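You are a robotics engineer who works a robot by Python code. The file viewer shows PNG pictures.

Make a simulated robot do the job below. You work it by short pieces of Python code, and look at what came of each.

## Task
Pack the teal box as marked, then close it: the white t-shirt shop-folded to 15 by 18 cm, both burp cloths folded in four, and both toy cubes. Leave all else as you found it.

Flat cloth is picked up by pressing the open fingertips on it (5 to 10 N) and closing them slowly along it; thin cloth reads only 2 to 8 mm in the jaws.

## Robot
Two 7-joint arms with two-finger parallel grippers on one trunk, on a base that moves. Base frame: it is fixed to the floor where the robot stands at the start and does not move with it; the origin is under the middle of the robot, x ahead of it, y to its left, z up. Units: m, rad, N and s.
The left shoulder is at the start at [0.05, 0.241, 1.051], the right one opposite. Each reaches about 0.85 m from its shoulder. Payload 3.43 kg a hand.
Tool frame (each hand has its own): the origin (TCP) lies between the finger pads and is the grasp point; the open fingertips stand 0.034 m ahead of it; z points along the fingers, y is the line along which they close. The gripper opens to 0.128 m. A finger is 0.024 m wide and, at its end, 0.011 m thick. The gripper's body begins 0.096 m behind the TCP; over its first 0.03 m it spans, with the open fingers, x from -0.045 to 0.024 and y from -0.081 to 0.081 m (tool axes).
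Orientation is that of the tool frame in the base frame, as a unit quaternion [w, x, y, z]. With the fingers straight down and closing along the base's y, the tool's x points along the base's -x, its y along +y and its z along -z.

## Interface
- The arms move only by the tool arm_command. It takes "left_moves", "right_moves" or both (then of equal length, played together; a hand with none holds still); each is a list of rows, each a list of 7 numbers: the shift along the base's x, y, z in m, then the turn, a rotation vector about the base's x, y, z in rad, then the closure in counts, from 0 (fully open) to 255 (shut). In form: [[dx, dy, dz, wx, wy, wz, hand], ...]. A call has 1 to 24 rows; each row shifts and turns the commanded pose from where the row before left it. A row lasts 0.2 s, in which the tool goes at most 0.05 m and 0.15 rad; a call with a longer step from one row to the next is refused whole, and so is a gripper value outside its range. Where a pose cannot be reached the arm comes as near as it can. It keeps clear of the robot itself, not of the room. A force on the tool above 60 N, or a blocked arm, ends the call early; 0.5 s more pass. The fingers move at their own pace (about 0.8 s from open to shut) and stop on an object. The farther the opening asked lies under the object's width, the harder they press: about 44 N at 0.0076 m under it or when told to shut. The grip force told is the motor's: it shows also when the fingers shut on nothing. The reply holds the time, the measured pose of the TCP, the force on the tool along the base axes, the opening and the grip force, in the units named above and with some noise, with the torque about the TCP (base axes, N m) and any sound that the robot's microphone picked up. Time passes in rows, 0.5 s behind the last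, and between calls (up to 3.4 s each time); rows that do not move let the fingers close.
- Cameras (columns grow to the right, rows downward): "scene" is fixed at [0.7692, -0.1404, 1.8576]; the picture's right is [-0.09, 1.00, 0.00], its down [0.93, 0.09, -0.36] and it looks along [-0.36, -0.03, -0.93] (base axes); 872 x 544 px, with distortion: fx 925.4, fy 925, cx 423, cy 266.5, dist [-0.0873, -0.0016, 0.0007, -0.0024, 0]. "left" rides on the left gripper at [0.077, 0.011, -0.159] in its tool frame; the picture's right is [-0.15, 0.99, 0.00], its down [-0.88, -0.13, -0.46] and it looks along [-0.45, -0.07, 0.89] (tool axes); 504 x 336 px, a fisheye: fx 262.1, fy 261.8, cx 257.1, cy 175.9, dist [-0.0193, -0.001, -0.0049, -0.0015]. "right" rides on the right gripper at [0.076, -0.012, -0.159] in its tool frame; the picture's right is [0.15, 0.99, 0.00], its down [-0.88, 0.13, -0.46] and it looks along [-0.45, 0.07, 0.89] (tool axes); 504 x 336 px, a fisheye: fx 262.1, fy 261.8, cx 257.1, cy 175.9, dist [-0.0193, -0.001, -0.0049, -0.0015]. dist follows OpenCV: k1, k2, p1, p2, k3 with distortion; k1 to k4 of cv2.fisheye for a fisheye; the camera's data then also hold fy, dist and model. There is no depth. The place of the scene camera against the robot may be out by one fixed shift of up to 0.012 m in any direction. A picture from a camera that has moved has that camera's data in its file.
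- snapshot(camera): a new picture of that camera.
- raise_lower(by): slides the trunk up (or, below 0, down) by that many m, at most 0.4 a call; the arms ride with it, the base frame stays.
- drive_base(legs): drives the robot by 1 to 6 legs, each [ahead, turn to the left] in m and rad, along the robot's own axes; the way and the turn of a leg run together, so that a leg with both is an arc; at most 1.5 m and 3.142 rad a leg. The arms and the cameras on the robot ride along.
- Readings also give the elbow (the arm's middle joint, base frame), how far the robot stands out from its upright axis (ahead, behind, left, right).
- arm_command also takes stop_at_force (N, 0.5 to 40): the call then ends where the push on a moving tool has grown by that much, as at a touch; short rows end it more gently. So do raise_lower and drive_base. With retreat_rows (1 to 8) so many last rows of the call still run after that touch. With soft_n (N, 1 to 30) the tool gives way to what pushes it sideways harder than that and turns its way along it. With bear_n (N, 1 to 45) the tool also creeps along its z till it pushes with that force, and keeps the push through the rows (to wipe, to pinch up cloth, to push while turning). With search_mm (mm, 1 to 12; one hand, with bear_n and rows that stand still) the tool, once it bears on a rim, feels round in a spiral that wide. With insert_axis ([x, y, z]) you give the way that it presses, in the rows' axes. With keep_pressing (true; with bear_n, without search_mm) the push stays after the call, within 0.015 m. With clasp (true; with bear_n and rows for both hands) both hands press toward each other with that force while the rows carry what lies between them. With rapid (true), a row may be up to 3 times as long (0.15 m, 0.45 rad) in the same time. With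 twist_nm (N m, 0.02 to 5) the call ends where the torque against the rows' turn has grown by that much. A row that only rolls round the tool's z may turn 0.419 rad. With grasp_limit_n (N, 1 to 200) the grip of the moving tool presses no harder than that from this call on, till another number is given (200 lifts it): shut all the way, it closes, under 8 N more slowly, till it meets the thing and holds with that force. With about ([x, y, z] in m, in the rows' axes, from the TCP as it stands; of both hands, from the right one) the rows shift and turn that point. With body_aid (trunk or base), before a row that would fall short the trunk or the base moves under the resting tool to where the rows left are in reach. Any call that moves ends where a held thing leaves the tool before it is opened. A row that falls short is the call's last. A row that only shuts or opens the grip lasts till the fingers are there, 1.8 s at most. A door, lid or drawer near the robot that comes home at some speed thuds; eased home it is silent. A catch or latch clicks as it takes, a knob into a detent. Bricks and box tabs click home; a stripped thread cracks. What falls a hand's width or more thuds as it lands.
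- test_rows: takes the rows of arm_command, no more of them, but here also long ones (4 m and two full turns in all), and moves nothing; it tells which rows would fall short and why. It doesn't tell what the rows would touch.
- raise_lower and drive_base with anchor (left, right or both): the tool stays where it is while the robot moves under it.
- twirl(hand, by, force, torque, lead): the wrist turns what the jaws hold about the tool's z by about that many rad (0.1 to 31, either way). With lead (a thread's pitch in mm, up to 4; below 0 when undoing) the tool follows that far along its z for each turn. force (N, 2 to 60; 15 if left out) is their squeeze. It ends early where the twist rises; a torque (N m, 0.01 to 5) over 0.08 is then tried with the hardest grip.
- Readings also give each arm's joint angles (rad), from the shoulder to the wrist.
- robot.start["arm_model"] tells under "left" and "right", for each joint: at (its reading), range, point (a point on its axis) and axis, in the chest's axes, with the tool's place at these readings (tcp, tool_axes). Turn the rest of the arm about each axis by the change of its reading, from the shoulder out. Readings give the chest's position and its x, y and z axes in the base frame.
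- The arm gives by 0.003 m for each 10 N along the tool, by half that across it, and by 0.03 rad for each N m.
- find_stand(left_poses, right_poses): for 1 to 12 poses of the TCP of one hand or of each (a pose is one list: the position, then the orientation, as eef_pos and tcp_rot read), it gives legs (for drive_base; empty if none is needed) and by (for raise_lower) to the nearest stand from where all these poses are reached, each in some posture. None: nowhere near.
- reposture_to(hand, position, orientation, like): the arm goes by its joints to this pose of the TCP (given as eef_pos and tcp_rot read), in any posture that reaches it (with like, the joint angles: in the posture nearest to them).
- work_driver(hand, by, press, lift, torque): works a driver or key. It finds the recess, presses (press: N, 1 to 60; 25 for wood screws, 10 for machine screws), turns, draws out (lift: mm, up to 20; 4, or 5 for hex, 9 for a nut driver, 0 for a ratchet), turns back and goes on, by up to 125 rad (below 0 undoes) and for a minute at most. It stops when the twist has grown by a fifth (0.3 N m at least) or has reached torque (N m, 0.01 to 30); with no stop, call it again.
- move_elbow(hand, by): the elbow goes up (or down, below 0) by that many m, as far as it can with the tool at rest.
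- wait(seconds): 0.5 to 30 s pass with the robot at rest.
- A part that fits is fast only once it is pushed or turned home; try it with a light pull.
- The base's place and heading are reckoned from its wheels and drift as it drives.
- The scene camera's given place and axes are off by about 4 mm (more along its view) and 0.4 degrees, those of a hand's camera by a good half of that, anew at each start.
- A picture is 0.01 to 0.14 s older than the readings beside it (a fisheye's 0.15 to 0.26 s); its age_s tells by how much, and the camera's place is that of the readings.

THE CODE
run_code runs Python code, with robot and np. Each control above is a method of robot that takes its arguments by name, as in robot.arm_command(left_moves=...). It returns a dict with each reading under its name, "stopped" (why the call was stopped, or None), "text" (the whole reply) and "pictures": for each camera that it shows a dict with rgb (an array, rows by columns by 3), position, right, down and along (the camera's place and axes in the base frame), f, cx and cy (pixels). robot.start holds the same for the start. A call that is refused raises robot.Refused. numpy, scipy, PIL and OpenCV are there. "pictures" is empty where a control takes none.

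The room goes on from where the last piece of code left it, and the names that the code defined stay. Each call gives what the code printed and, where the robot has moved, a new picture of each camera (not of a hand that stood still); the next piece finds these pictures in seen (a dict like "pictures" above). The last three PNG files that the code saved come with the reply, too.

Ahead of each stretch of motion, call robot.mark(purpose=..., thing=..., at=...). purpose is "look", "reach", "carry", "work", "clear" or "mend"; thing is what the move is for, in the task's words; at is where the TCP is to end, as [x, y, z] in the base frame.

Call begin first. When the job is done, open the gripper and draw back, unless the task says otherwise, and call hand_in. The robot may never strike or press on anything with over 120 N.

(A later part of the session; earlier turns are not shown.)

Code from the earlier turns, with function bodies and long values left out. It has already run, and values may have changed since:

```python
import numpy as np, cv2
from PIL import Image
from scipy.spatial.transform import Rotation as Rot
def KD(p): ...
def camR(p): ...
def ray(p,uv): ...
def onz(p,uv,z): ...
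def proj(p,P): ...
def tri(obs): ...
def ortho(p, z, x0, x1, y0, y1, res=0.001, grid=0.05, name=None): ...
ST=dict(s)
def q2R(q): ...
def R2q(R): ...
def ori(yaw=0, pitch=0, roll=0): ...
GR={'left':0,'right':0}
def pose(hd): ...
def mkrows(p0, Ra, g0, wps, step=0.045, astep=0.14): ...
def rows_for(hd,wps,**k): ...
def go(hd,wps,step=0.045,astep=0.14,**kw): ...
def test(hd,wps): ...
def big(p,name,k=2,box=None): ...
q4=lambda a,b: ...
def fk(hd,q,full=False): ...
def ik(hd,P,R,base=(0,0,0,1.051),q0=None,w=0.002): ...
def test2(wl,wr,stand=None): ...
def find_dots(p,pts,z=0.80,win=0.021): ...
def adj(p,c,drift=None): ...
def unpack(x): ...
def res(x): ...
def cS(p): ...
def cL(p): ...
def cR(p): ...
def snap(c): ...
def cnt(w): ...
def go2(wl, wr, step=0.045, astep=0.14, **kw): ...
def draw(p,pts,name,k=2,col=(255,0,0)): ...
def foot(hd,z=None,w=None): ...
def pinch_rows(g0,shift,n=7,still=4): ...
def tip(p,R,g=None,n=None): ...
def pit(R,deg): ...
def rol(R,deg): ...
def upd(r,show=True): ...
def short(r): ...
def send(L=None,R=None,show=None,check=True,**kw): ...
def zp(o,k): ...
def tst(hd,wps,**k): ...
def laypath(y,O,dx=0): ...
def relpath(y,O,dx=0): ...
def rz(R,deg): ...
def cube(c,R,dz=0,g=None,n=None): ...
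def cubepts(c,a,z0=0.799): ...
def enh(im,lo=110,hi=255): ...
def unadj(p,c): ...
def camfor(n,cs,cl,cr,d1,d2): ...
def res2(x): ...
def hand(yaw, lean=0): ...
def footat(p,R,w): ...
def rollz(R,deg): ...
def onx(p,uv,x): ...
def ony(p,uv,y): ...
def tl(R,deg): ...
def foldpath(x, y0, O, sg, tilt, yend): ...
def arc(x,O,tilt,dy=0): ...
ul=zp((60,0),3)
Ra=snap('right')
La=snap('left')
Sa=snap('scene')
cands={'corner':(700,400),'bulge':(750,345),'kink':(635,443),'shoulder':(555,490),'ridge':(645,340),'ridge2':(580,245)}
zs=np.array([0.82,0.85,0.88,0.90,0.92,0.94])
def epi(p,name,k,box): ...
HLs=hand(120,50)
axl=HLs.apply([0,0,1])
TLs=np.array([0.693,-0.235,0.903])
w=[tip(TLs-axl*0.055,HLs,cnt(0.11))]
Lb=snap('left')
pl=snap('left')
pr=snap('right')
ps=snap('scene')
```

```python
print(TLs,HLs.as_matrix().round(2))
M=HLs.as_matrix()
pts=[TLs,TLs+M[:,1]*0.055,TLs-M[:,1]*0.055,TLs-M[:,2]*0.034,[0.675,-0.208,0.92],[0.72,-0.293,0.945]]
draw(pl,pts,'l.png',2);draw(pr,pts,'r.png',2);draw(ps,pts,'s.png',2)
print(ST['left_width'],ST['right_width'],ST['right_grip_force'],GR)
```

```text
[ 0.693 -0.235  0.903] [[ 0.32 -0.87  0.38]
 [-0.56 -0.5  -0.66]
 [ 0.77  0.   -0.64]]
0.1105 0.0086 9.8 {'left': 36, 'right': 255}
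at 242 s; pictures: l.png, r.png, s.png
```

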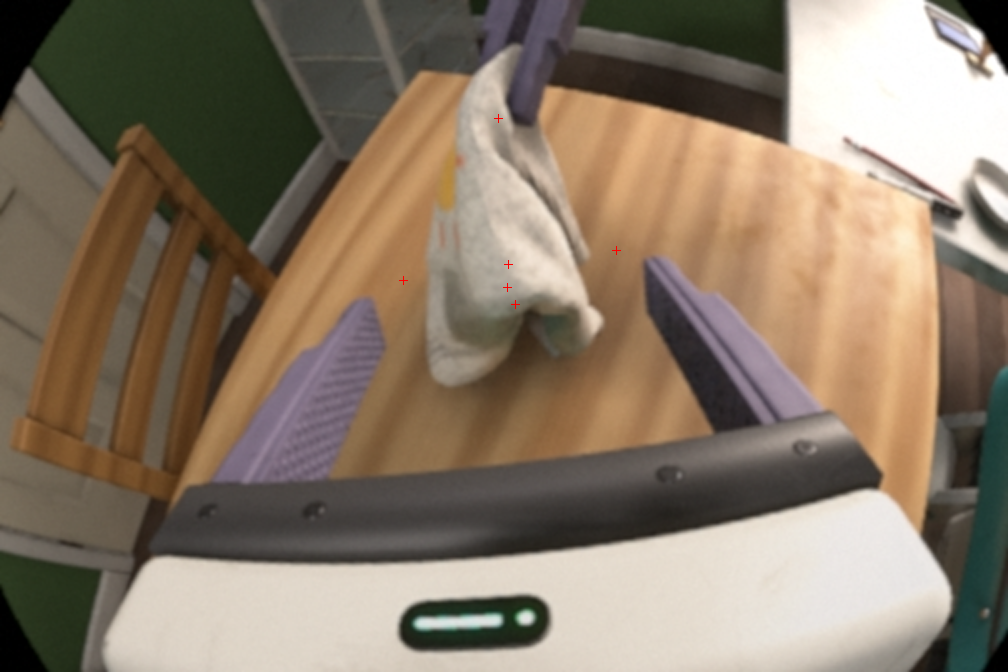

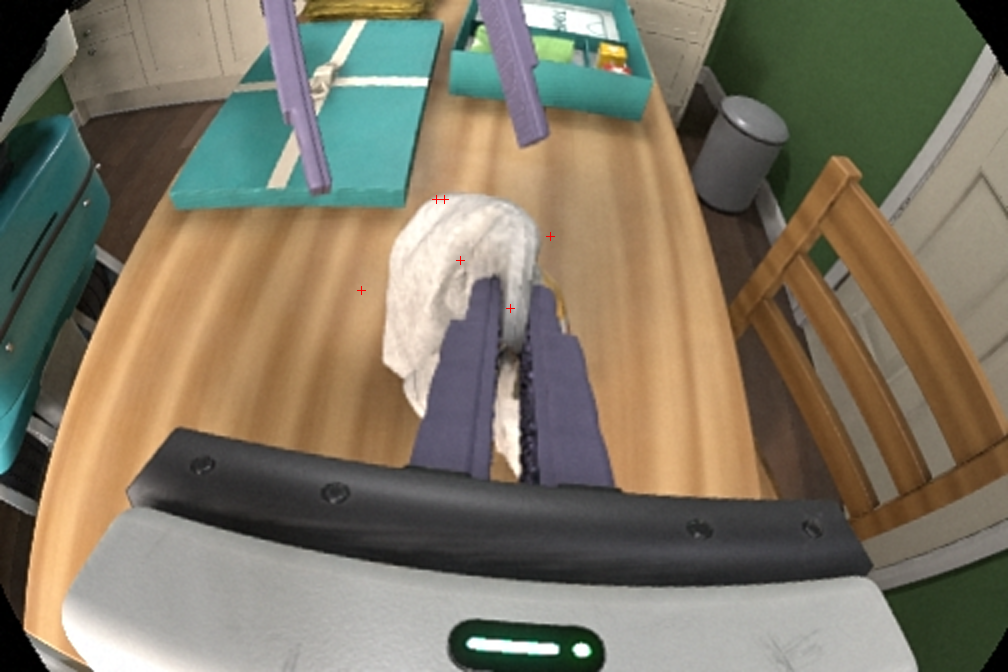

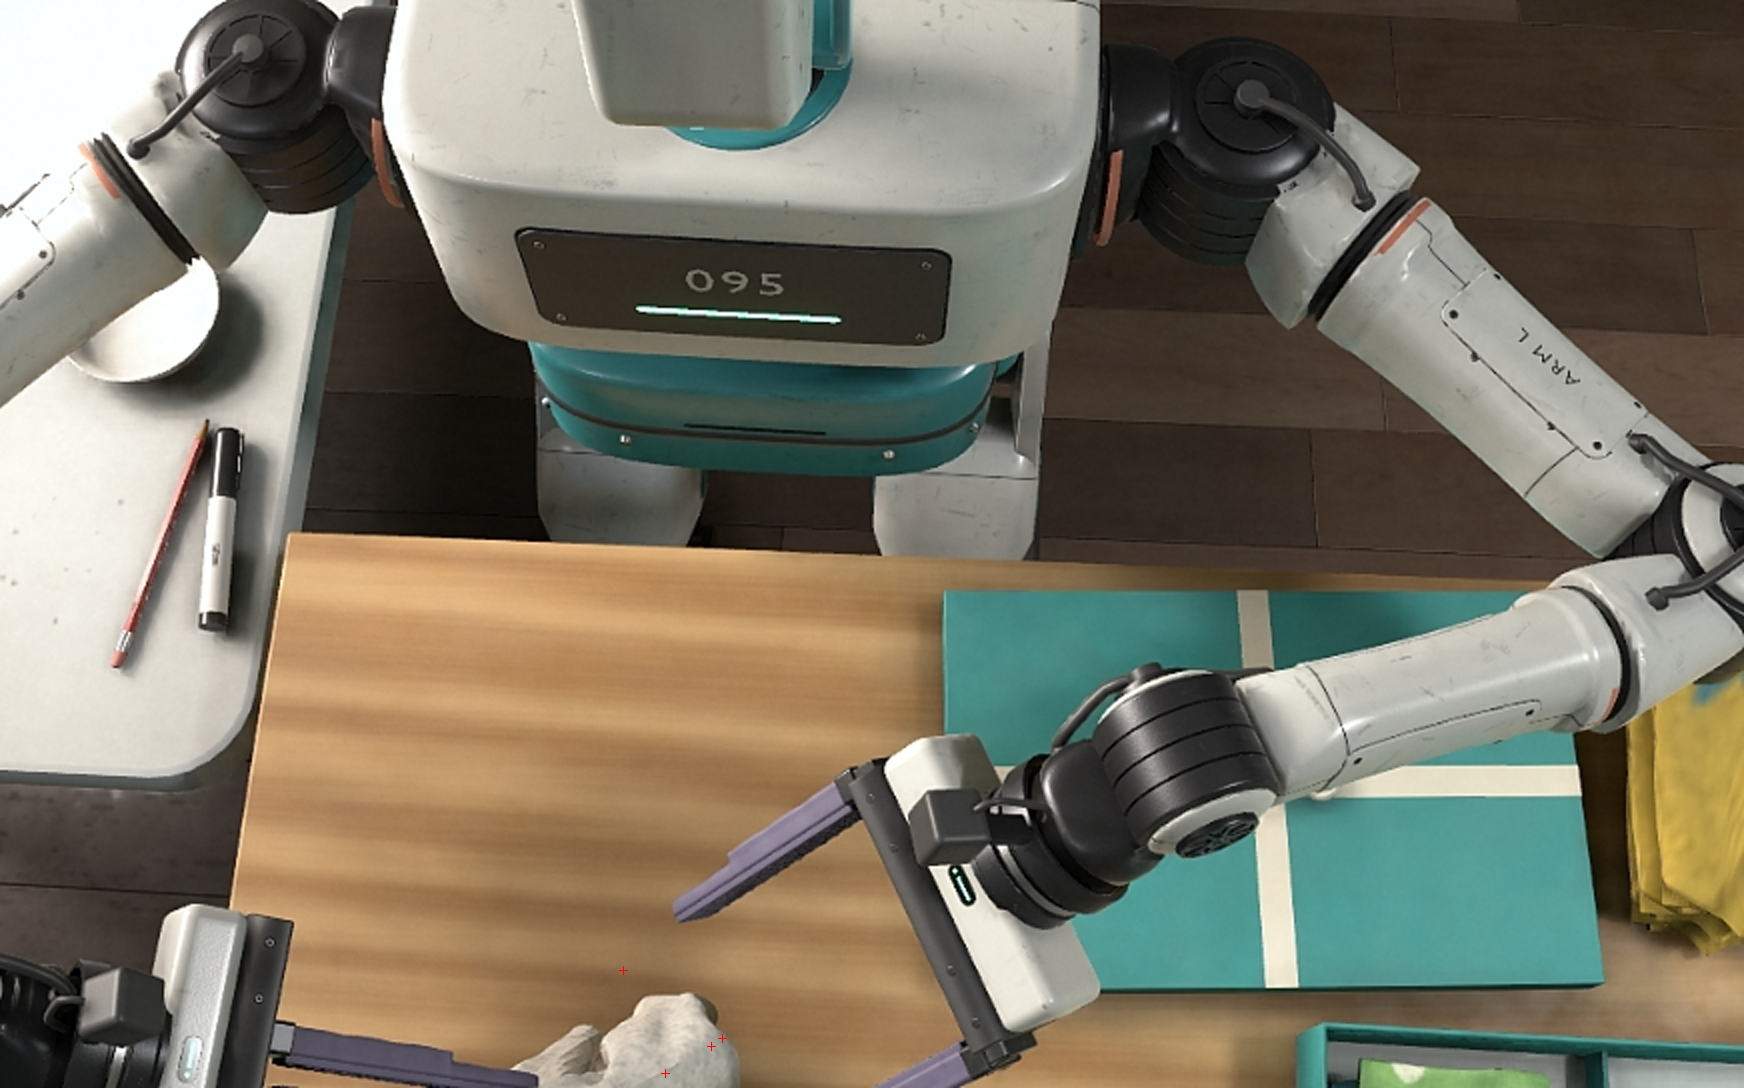

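```python
robot.mark(purpose='mend',thing='white t-shirt',at=[float(v) for v in tip(TLs,HLs)[0]])
r=go('left',[tip(TLs,HLs,cnt(0.10),3),tip(TLs,HLs,255,7),tip(TLs,HLs,255,2)])
print(r['text'][:600])
pl=snap('left'); pr=snap('right'); ps=snap('scene')
big(pl,'l.png',2); big(pr,'r.png',2)
```

```text
t 251.3 stopped: None
  left [0.6799, -0.212, 0.9251] [0.211, 0.786, -0.456, 0.362] F [-2.3, 0.3, 1.2] w 0.0076 g 19.9
time_s: 251.3
left_eef_pos: [0.6799, -0.212, 0.9251]
left_tcp_rot: [0.211, 0.786, -0.456, 0.362]
left_ft_force: [-2.3, 0.3, 1.2]
left_mean force: [-2.33, 0.28, 1.27]
left_torque: [0.19, -0.26, 0.39]
left_width: 0.0076
left_grip_force: 19.9
left_joint angles: [1.489, 0.768, -1.381, 2.005, -1.716, 0.862, 0.194]
left_elbow: [0.465, 0.214, 1.035]
right_eef_pos: [0.7205, -0.3221, 0.9634]
right_tcp_rot: [-0.344, 0.618, 0.619, 0.342]
right_ft_force: [1.2, 0.3, -0.4]
right_mean force: [1.2, 0.34, -0.43]
right_torque: [-0.18, -0.14, 0.35]
right_width: 0.0086
right_grip_force: 10.0
right_joint angles: [
at 251 s; pictures: scene, left, l.png, r.png
```

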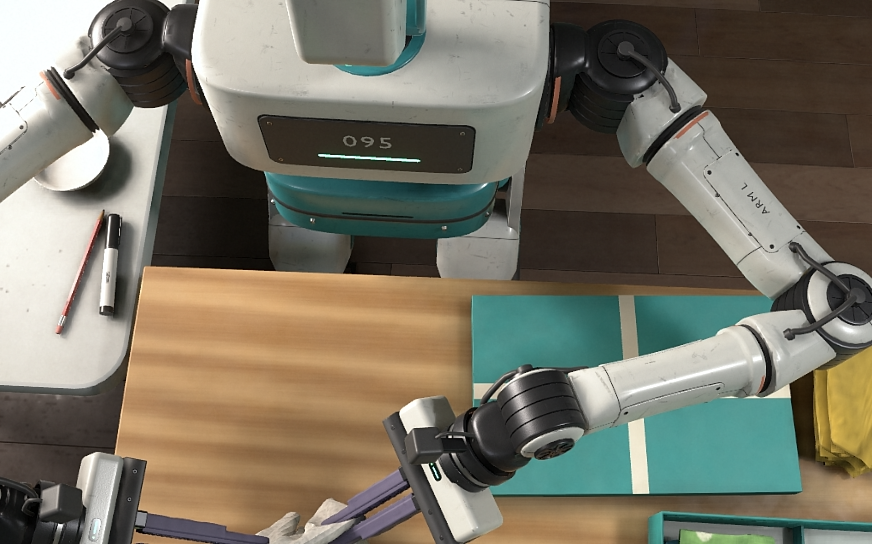

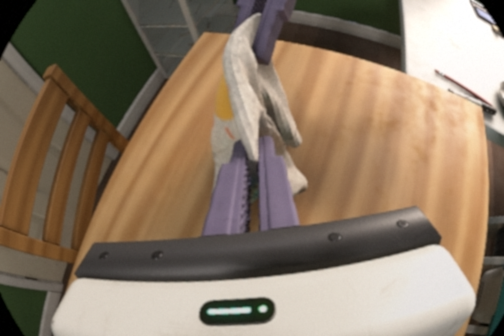

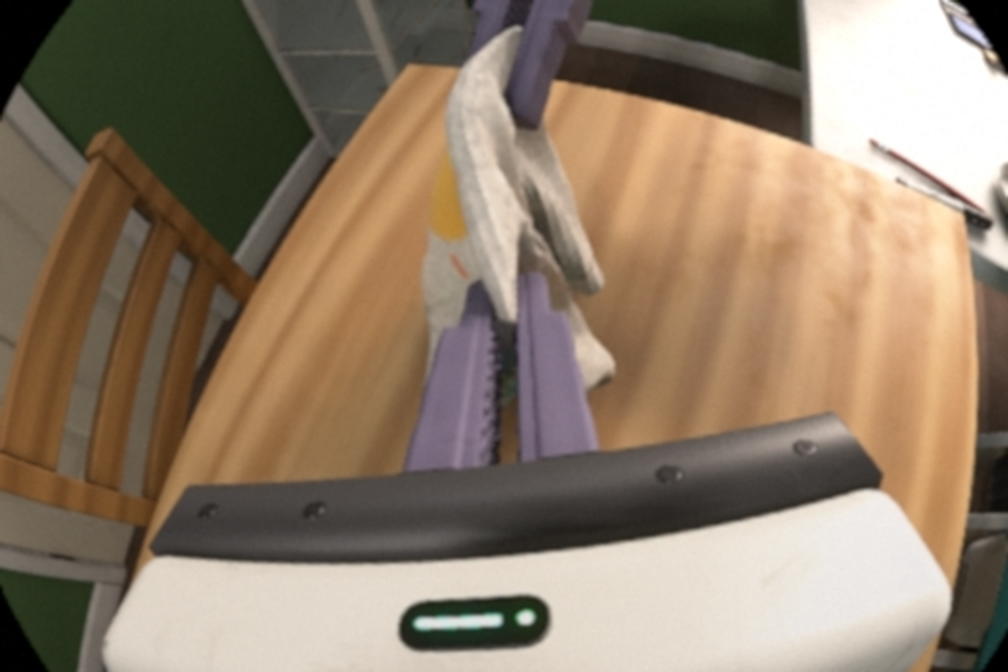

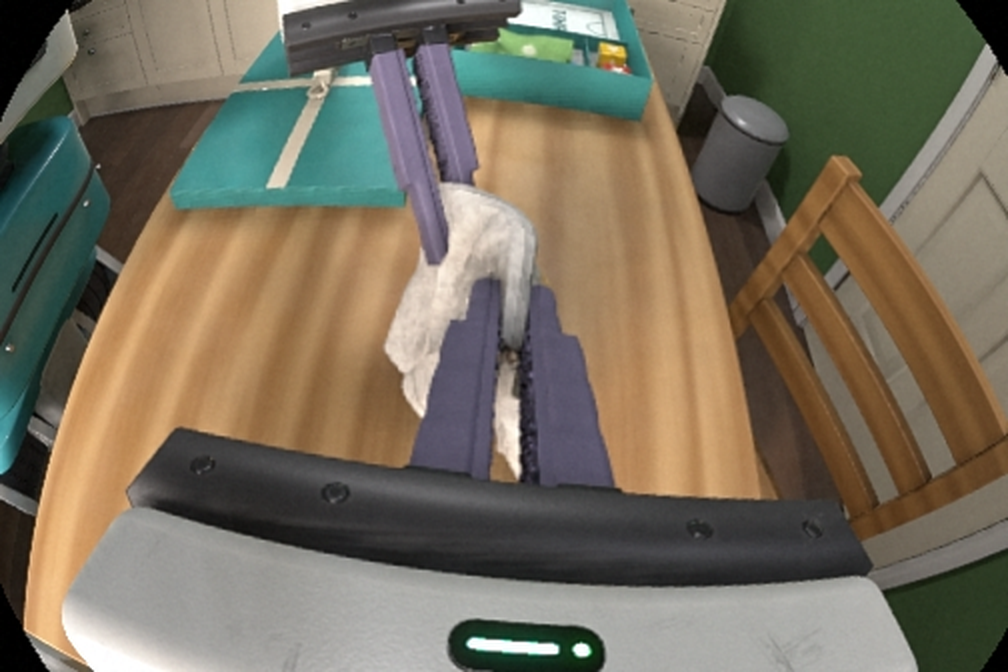

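```python
HL=hand(90,25);HR=hand(-90,50)
TL=np.array([0.72,-0.205,1.0]);TR=np.array([0.72,-0.293,1.0])
go2([tip(TL,HL,255)],[tip(TR,HR,255)],step=0.015,astep=0.08,dry=True)
robot.mark(purpose='mend',thing='white t-shirt',at=[float(v) for v in tip(TL,HL)[0]])
r=go2([tip(TL,HL,255)],[tip(TR,HR,255)],step=0.015,astep=0.08)
pl=snap('left'); pr=snap('right'); ps=snap('scene')
big(pl,'l.png',2); big(pr,'r.png',2)
```

```text
9 every row is in reach
t 253.6 stopped: None
  left [0.7199, -0.1906, 1.0302] [-0.155, -0.69, 0.69, -0.153] F [-1.3, 0.3, -0.2] w 0.0073 g 19.4
  right [0.719, -0.3195, 1.0212] [-0.296, 0.642, 0.64, 0.302] F [0.6, 0.8, -1.3] w 0.0086 g 9.9
at 254 s; pictures: scene, right, left, l.png, r.png
```

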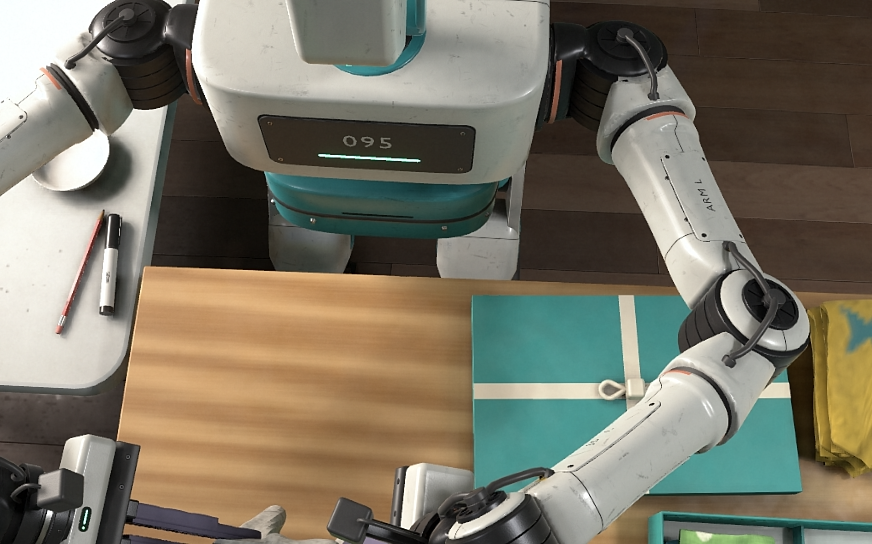

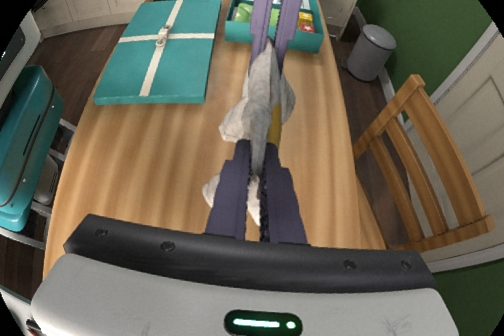

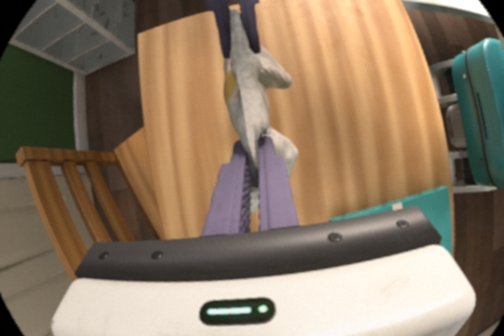

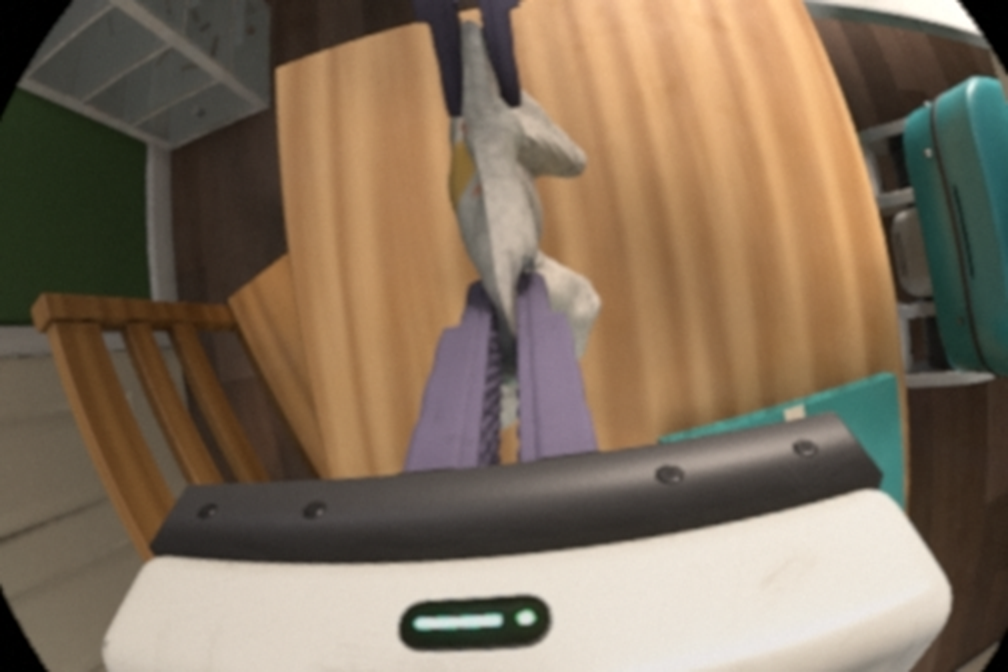

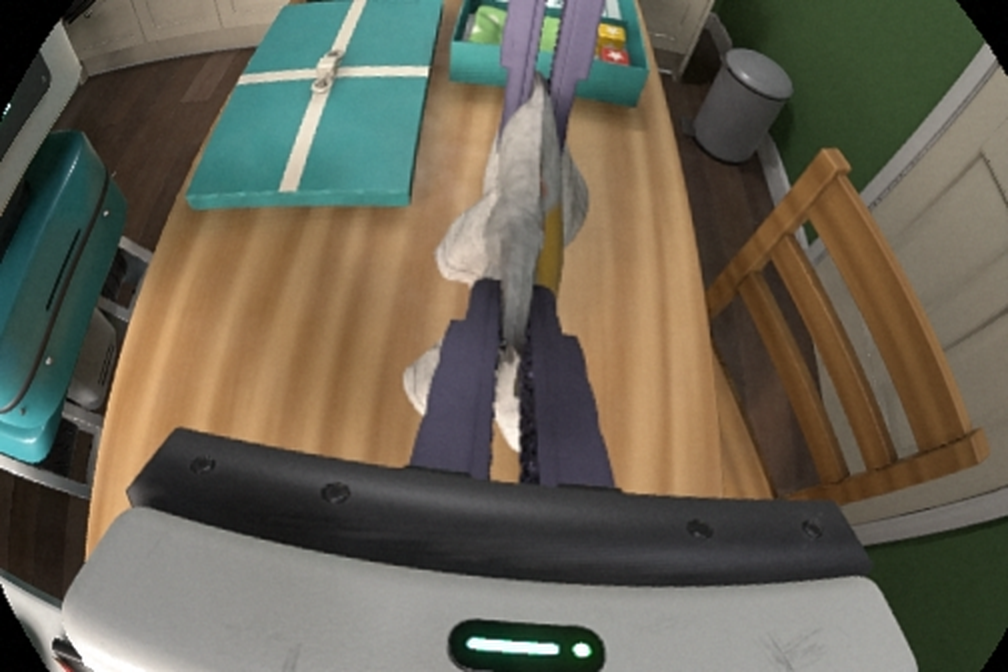

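```python
big(pl,'l.png',5,(190,0,330,230)); big(pr,'r.png',5,(180,20,320,240)); big(ps,'s.png',5,(180,470,400,544))
```

```text
at 254 s; pictures: l.png, r.png, s.png
```

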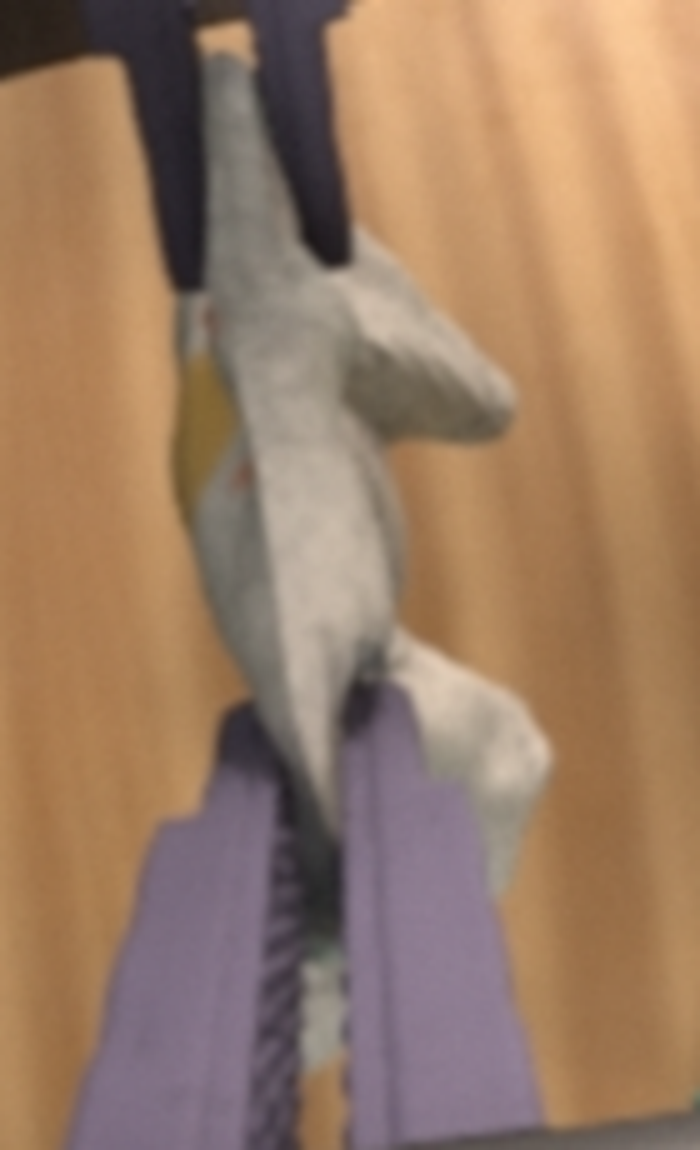

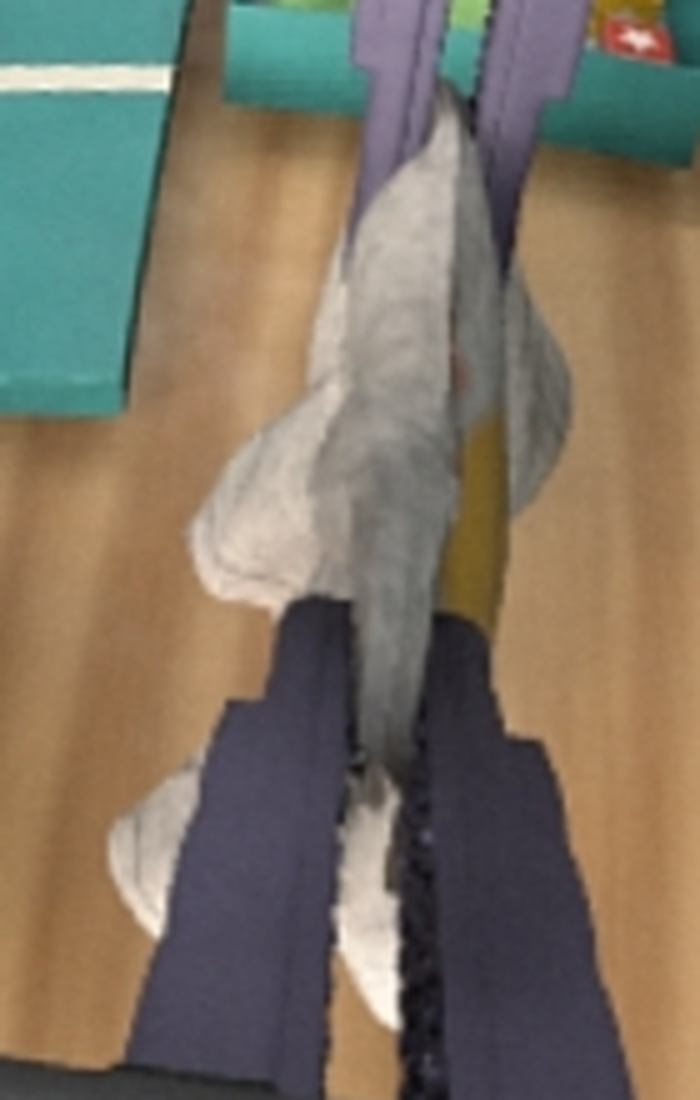

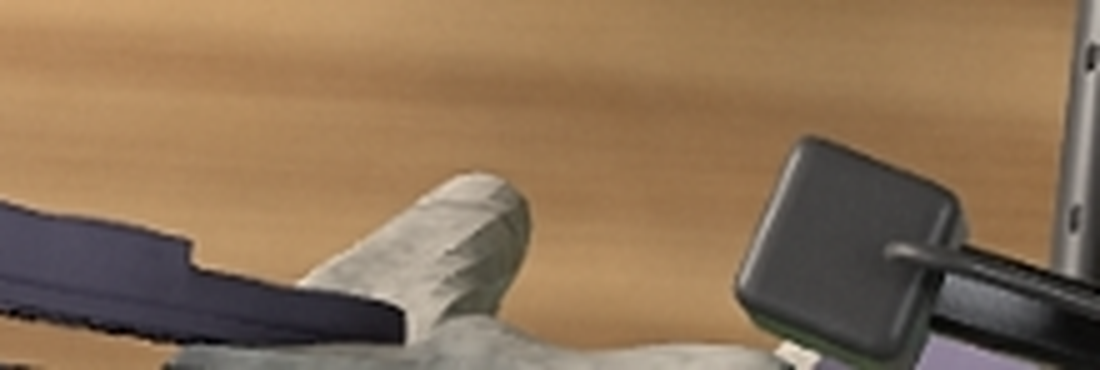

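```python
a=zp((190,0),5);b=zp((180,20),5);c=zp((180,470),5)
print('pleat -y',tri([(pl,a(515,405)),(pr,b(110,850)),(ps,c(495,178))]))
print('pleat +y',tri([(pl,a(552,765)),(pr,b(190,545))]))
print('crease ends: R',tri([(pl,a(228,55)),(pr,b(380,765))]),' L',tri([(pl,a(335,845)),(pr,b(447,85))]))
print('white corner',tri([(pl,a(200,300)),(pr,b(398,1025))]))
for z in (0.83,0.85,0.87):
  print(z,onz(pr,b(398,1025),z),onz(pl,a(320,1070),z),onz(pr,b(570,400),z))
```

```text
pleat -y (array([ 0.6671, -0.2939,  0.8961]), [0.0011, 0.0004, 0.0008])
pleat +y (array([ 0.6713, -0.2031,  0.889 ]), [0.0013, 0.0013])
crease ends: R (array([ 0.7182, -0.3217,  1.0272]), [0.0009, 0.0009])  L (array([ 0.7172, -0.1904,  1.0405]), [0.0009, 0.0009])
white corner (array([ 0.7387, -0.3301,  0.9087]), [0.0013, 0.0013])
0.83 [[ 0.746  -0.3125  0.83  ]] [[ 0.743 -0.125  0.83 ]] [[ 0.7896 -0.0811  0.83  ]]
0.85 [[ 0.7438 -0.317   0.85  ]] [[ 0.741  -0.1284  0.85  ]] [[ 0.7849 -0.0985  0.85  ]]
0.87 [[ 0.7416 -0.3215  0.87  ]] [[ 0.7391 -0.1318  0.87  ]] [[ 0.7803 -0.116   0.87  ]]
at 254 s; pictures: none, as the robot has not moved
```

```python
HL=hand(90,23);HR=hand(-90,45)
TL=np.array([0.72,-0.198,1.045]);TR=np.array([0.72,-0.299,1.053])
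go2([tip(TL,HL,255)],[tip(TR,HR,255)],step=0.015,astep=0.08,dry=True)
robot.mark(purpose='mend',thing='white t-shirt',at=[float(v) for v in tip(TL,HL)[0]])
r=go2([tip(TL,HL,255)],[tip(TR,HR,255)],step=0.015,astep=0.08)
pl=snap('left'); pr=snap('right'); ps=snap('scene')
big(pl,'l.png',5,(190,0,330,230)); big(pr,'r.png',5,(180,20,320,240))
```

```text
4 every row is in reach
t 255.9 stopped: None
  left [0.7207, -0.1847, 1.0758] [0.14, 0.694, -0.691, 0.144] F [-0.7, -1.8, -0.9] w 0.0073 g 19.2
  right [0.7202, -0.322, 1.0779] [-0.273, 0.653, 0.654, 0.269] F [1.9, 1.1, -0.8] w 0.0086 g 9.5
at 256 s; pictures: scene, right, left, l.png, r.png
```

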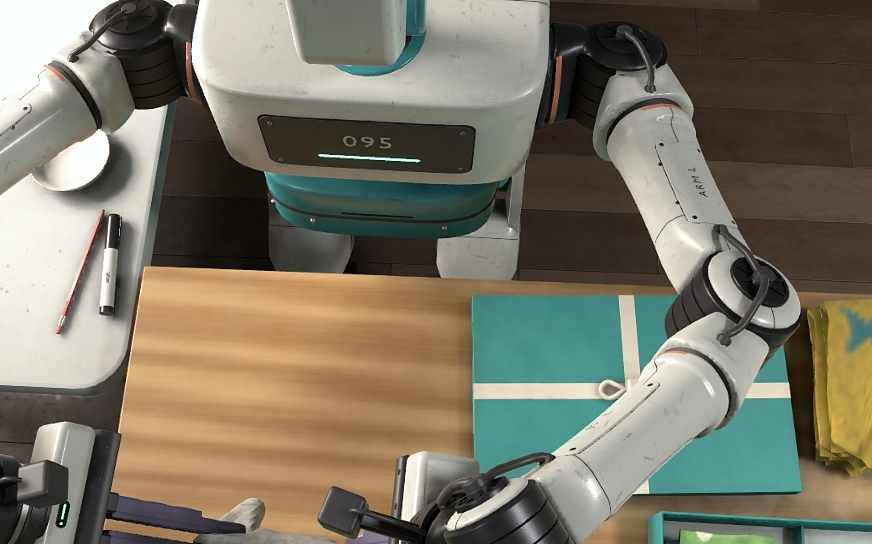

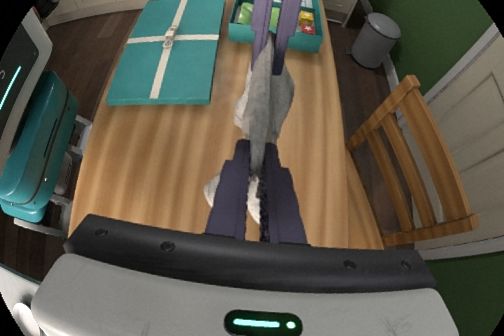

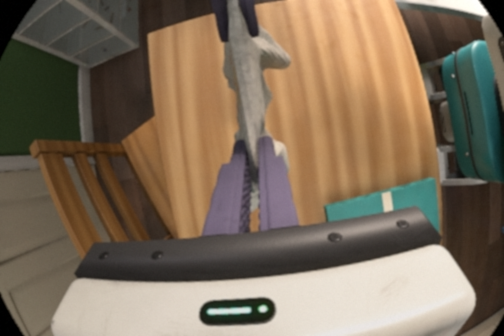

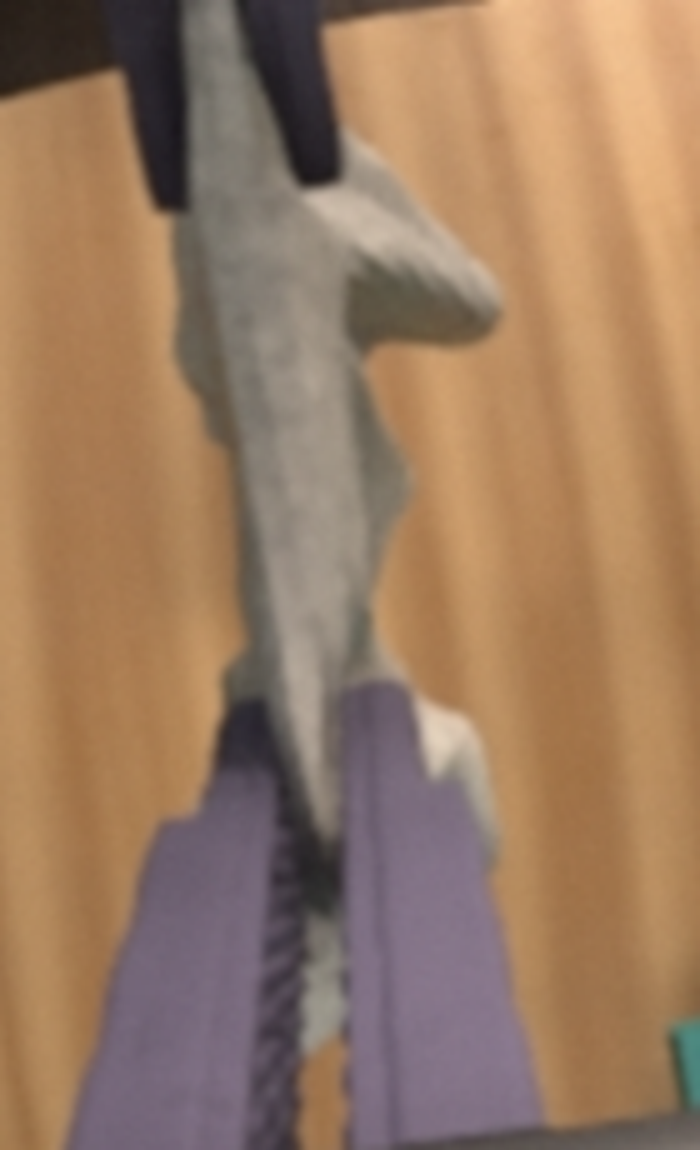

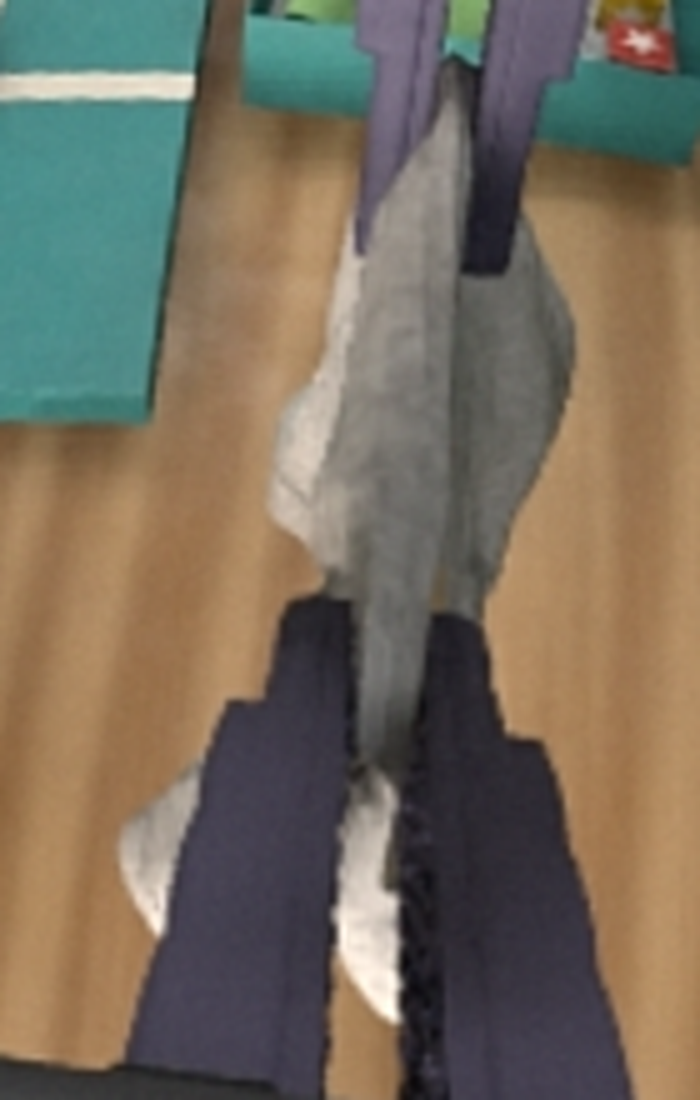

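```python
print(ST['stands out'],ST['left_elbow'],ST['right_elbow'],ST['chest position'],ST['trunk travel left (down, up)'])
def pair(x,y,z,p,yaw=1.3,sep=0.101,ll=23,lr=45,g=255,dz=0.008):
    Rz=Rot.from_euler('z',yaw,degrees=True); Rp=Rz*Rot.from_euler('y',-p,degrees=True)
    c=np.array([x,y,z])
    return tip(c+Rp.apply([0,sep/2,-dz/2]),Rp*hand(90,ll),g), tip(c+Rp.apply([0,-sep/2,dz/2]),Rp*hand(-90,lr),g)
path=[(0.80,0.357,1.05,25),(0.885,0.357,1.02,40),(0.885,0.357,0.955,42),(0.80,0.357,0.90,35),(0.69,0.357,0.845,22)]
W=[pair(*q) for q in path]
for st in [(0.14,0.14,0.1),(0.14,0.2,0.05),(0.14,0.28,0.02)]:
    print(st); test2([w[0] for w in W],[w[1] for w in W],st)
```

```text
[0.6, 0.28, 0.38, 0.49] [0.518, 0.083, 1.154] [0.503, -0.648, 1.114] [0.1934, -0.2377, 1.0505] [-0.222, 0.179]
(0.14, 0.14, 0.1)
every row is in reach
(0.14, 0.2, 0.05)
every row is in reach
(0.14, 0.28, 0.02)
every row is in reach
at 256 s; pictures: scene
```

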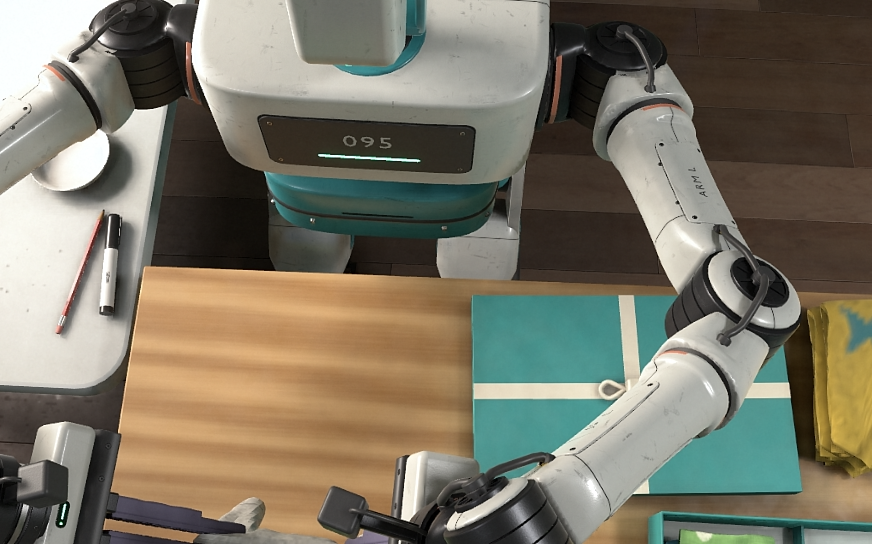

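```python
P0=robot.start['pictures']
print(P0.keys())
for k in P0: Image.fromarray(P0[k]['rgb']).resize((P0[k]['rgb'].shape[1]*(1 if k=='scene' else 2),P0[k]['rgb'].shape[0]*(1 if k=='scene' else 2))).save(f'st_{k}.png')
for p_ in (0,10,15):
    H1=pit(hand(95,0),p_);H2=Rot.from_euler('z',-3.7,degrees=True)*H1
    wl=[tip([0.496,0.076,0.90],H1,100),tip([0.496,0.076,0.817],H1,100),tip([0.496,0.076,0.92],H1,100),tip([0.739,0.278,0.92],H2,100),tip([0.739,0.278,0.86],H2,100)]
    test2(wl,None,(0.135,0.14,0.1))
```

```text
dict_keys(['scene', 'right', 'left'])
every row is in reach
every row is in reach
every row is in reach
at 256 s; pictures: scene, st_scene.png, st_right.png, st_left.png
```

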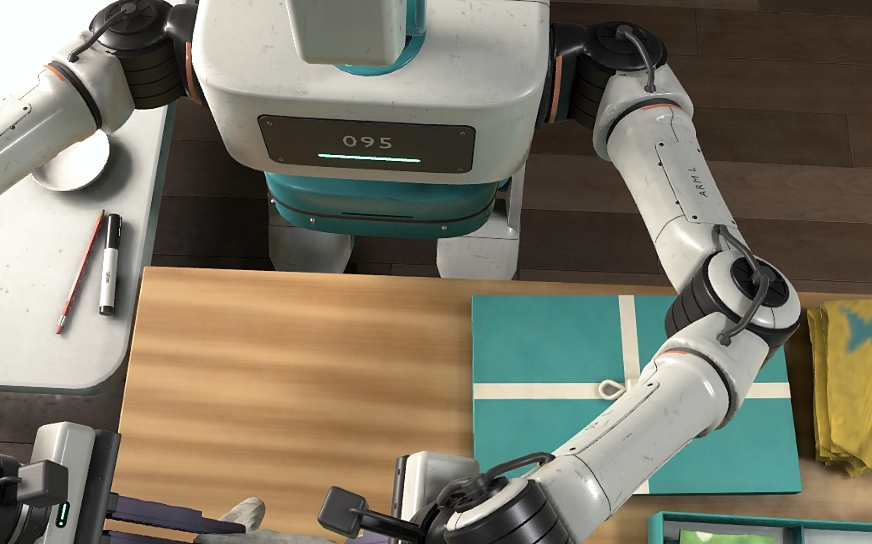

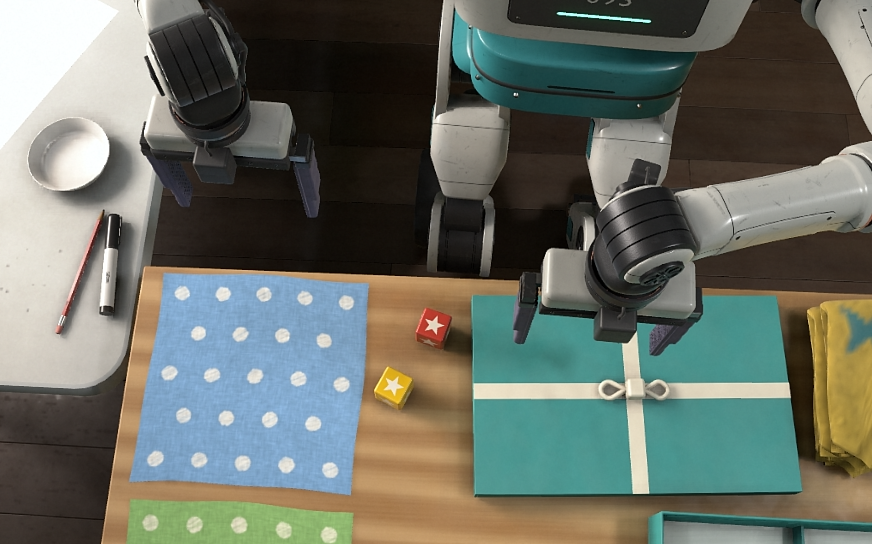

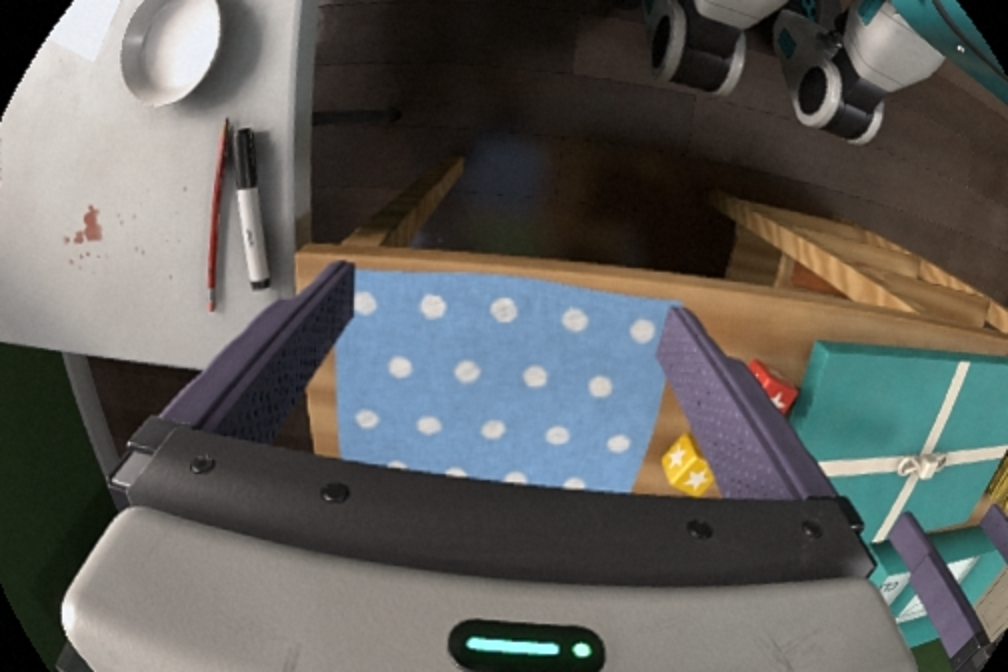

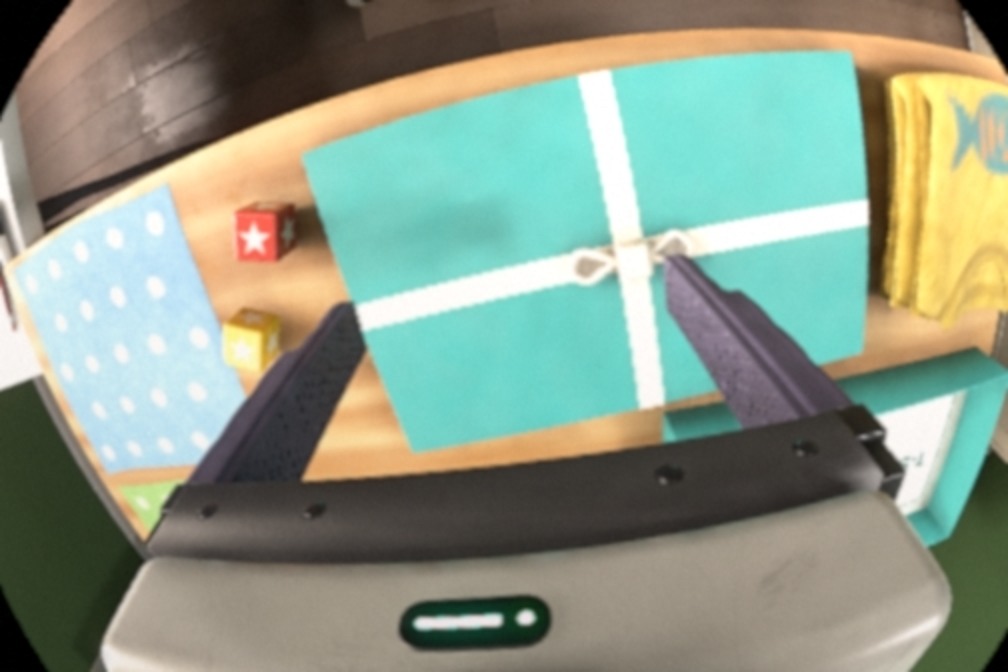

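```python
def sim(legs,s):
    s=np.array(s,float)
    for a,t in legs:
        for i in range(200):
            s[2]+=t/400; s[0]+=a/200*np.cos(s[2]); s[1]+=a/200*np.sin(s[2]); s[2]+=t/400
        print(s.round(3))
    return s
legs=[[-0.2,-1.10],[-0.24,0],[-0.1,1.17],[0.305,0]]
sim(legs,ST['robot x, y, heading'])
ps_before=snap('scene'); pr_before=snap('right')
robot.mark(purpose='carry',thing='white t-shirt',at=[0.66,0.22,1.076])
r=upd(robot.drive_base(legs=legs))
print(ST['robot x, y, heading'])
pl=snap('left'); pr=snap('right'); ps=snap('scene')
big(pl,'l.png',2); big(pr,'r.png',2)
```

```text
[ 0.025 -0.146 -1.07 ]
[-0.09   0.064 -1.07 ]
[-0.174  0.108  0.1  ]
[0.13  0.139 0.1  ]
t 269.7 stopped: stopped in leg 4: the robot was blocked (the scanner: something stands in the base's way); the commanded pose is now the measured one
  left [0.5991, 0.2219, 1.0761] [0.135, 0.716, -0.669, 0.146] F [-1.4, -0.8, 0.4] w 0.0069 g 18.1
  right [0.6081, 0.0846, 1.0775] [-0.281, 0.632, 0.674, 0.26] F [1.5, 1.1, -0.7] w 0.0084 g 9.0
[0.075, 0.1367, 0.094]
at 270 s; pictures: scene, right, left, l.png, r.png
```

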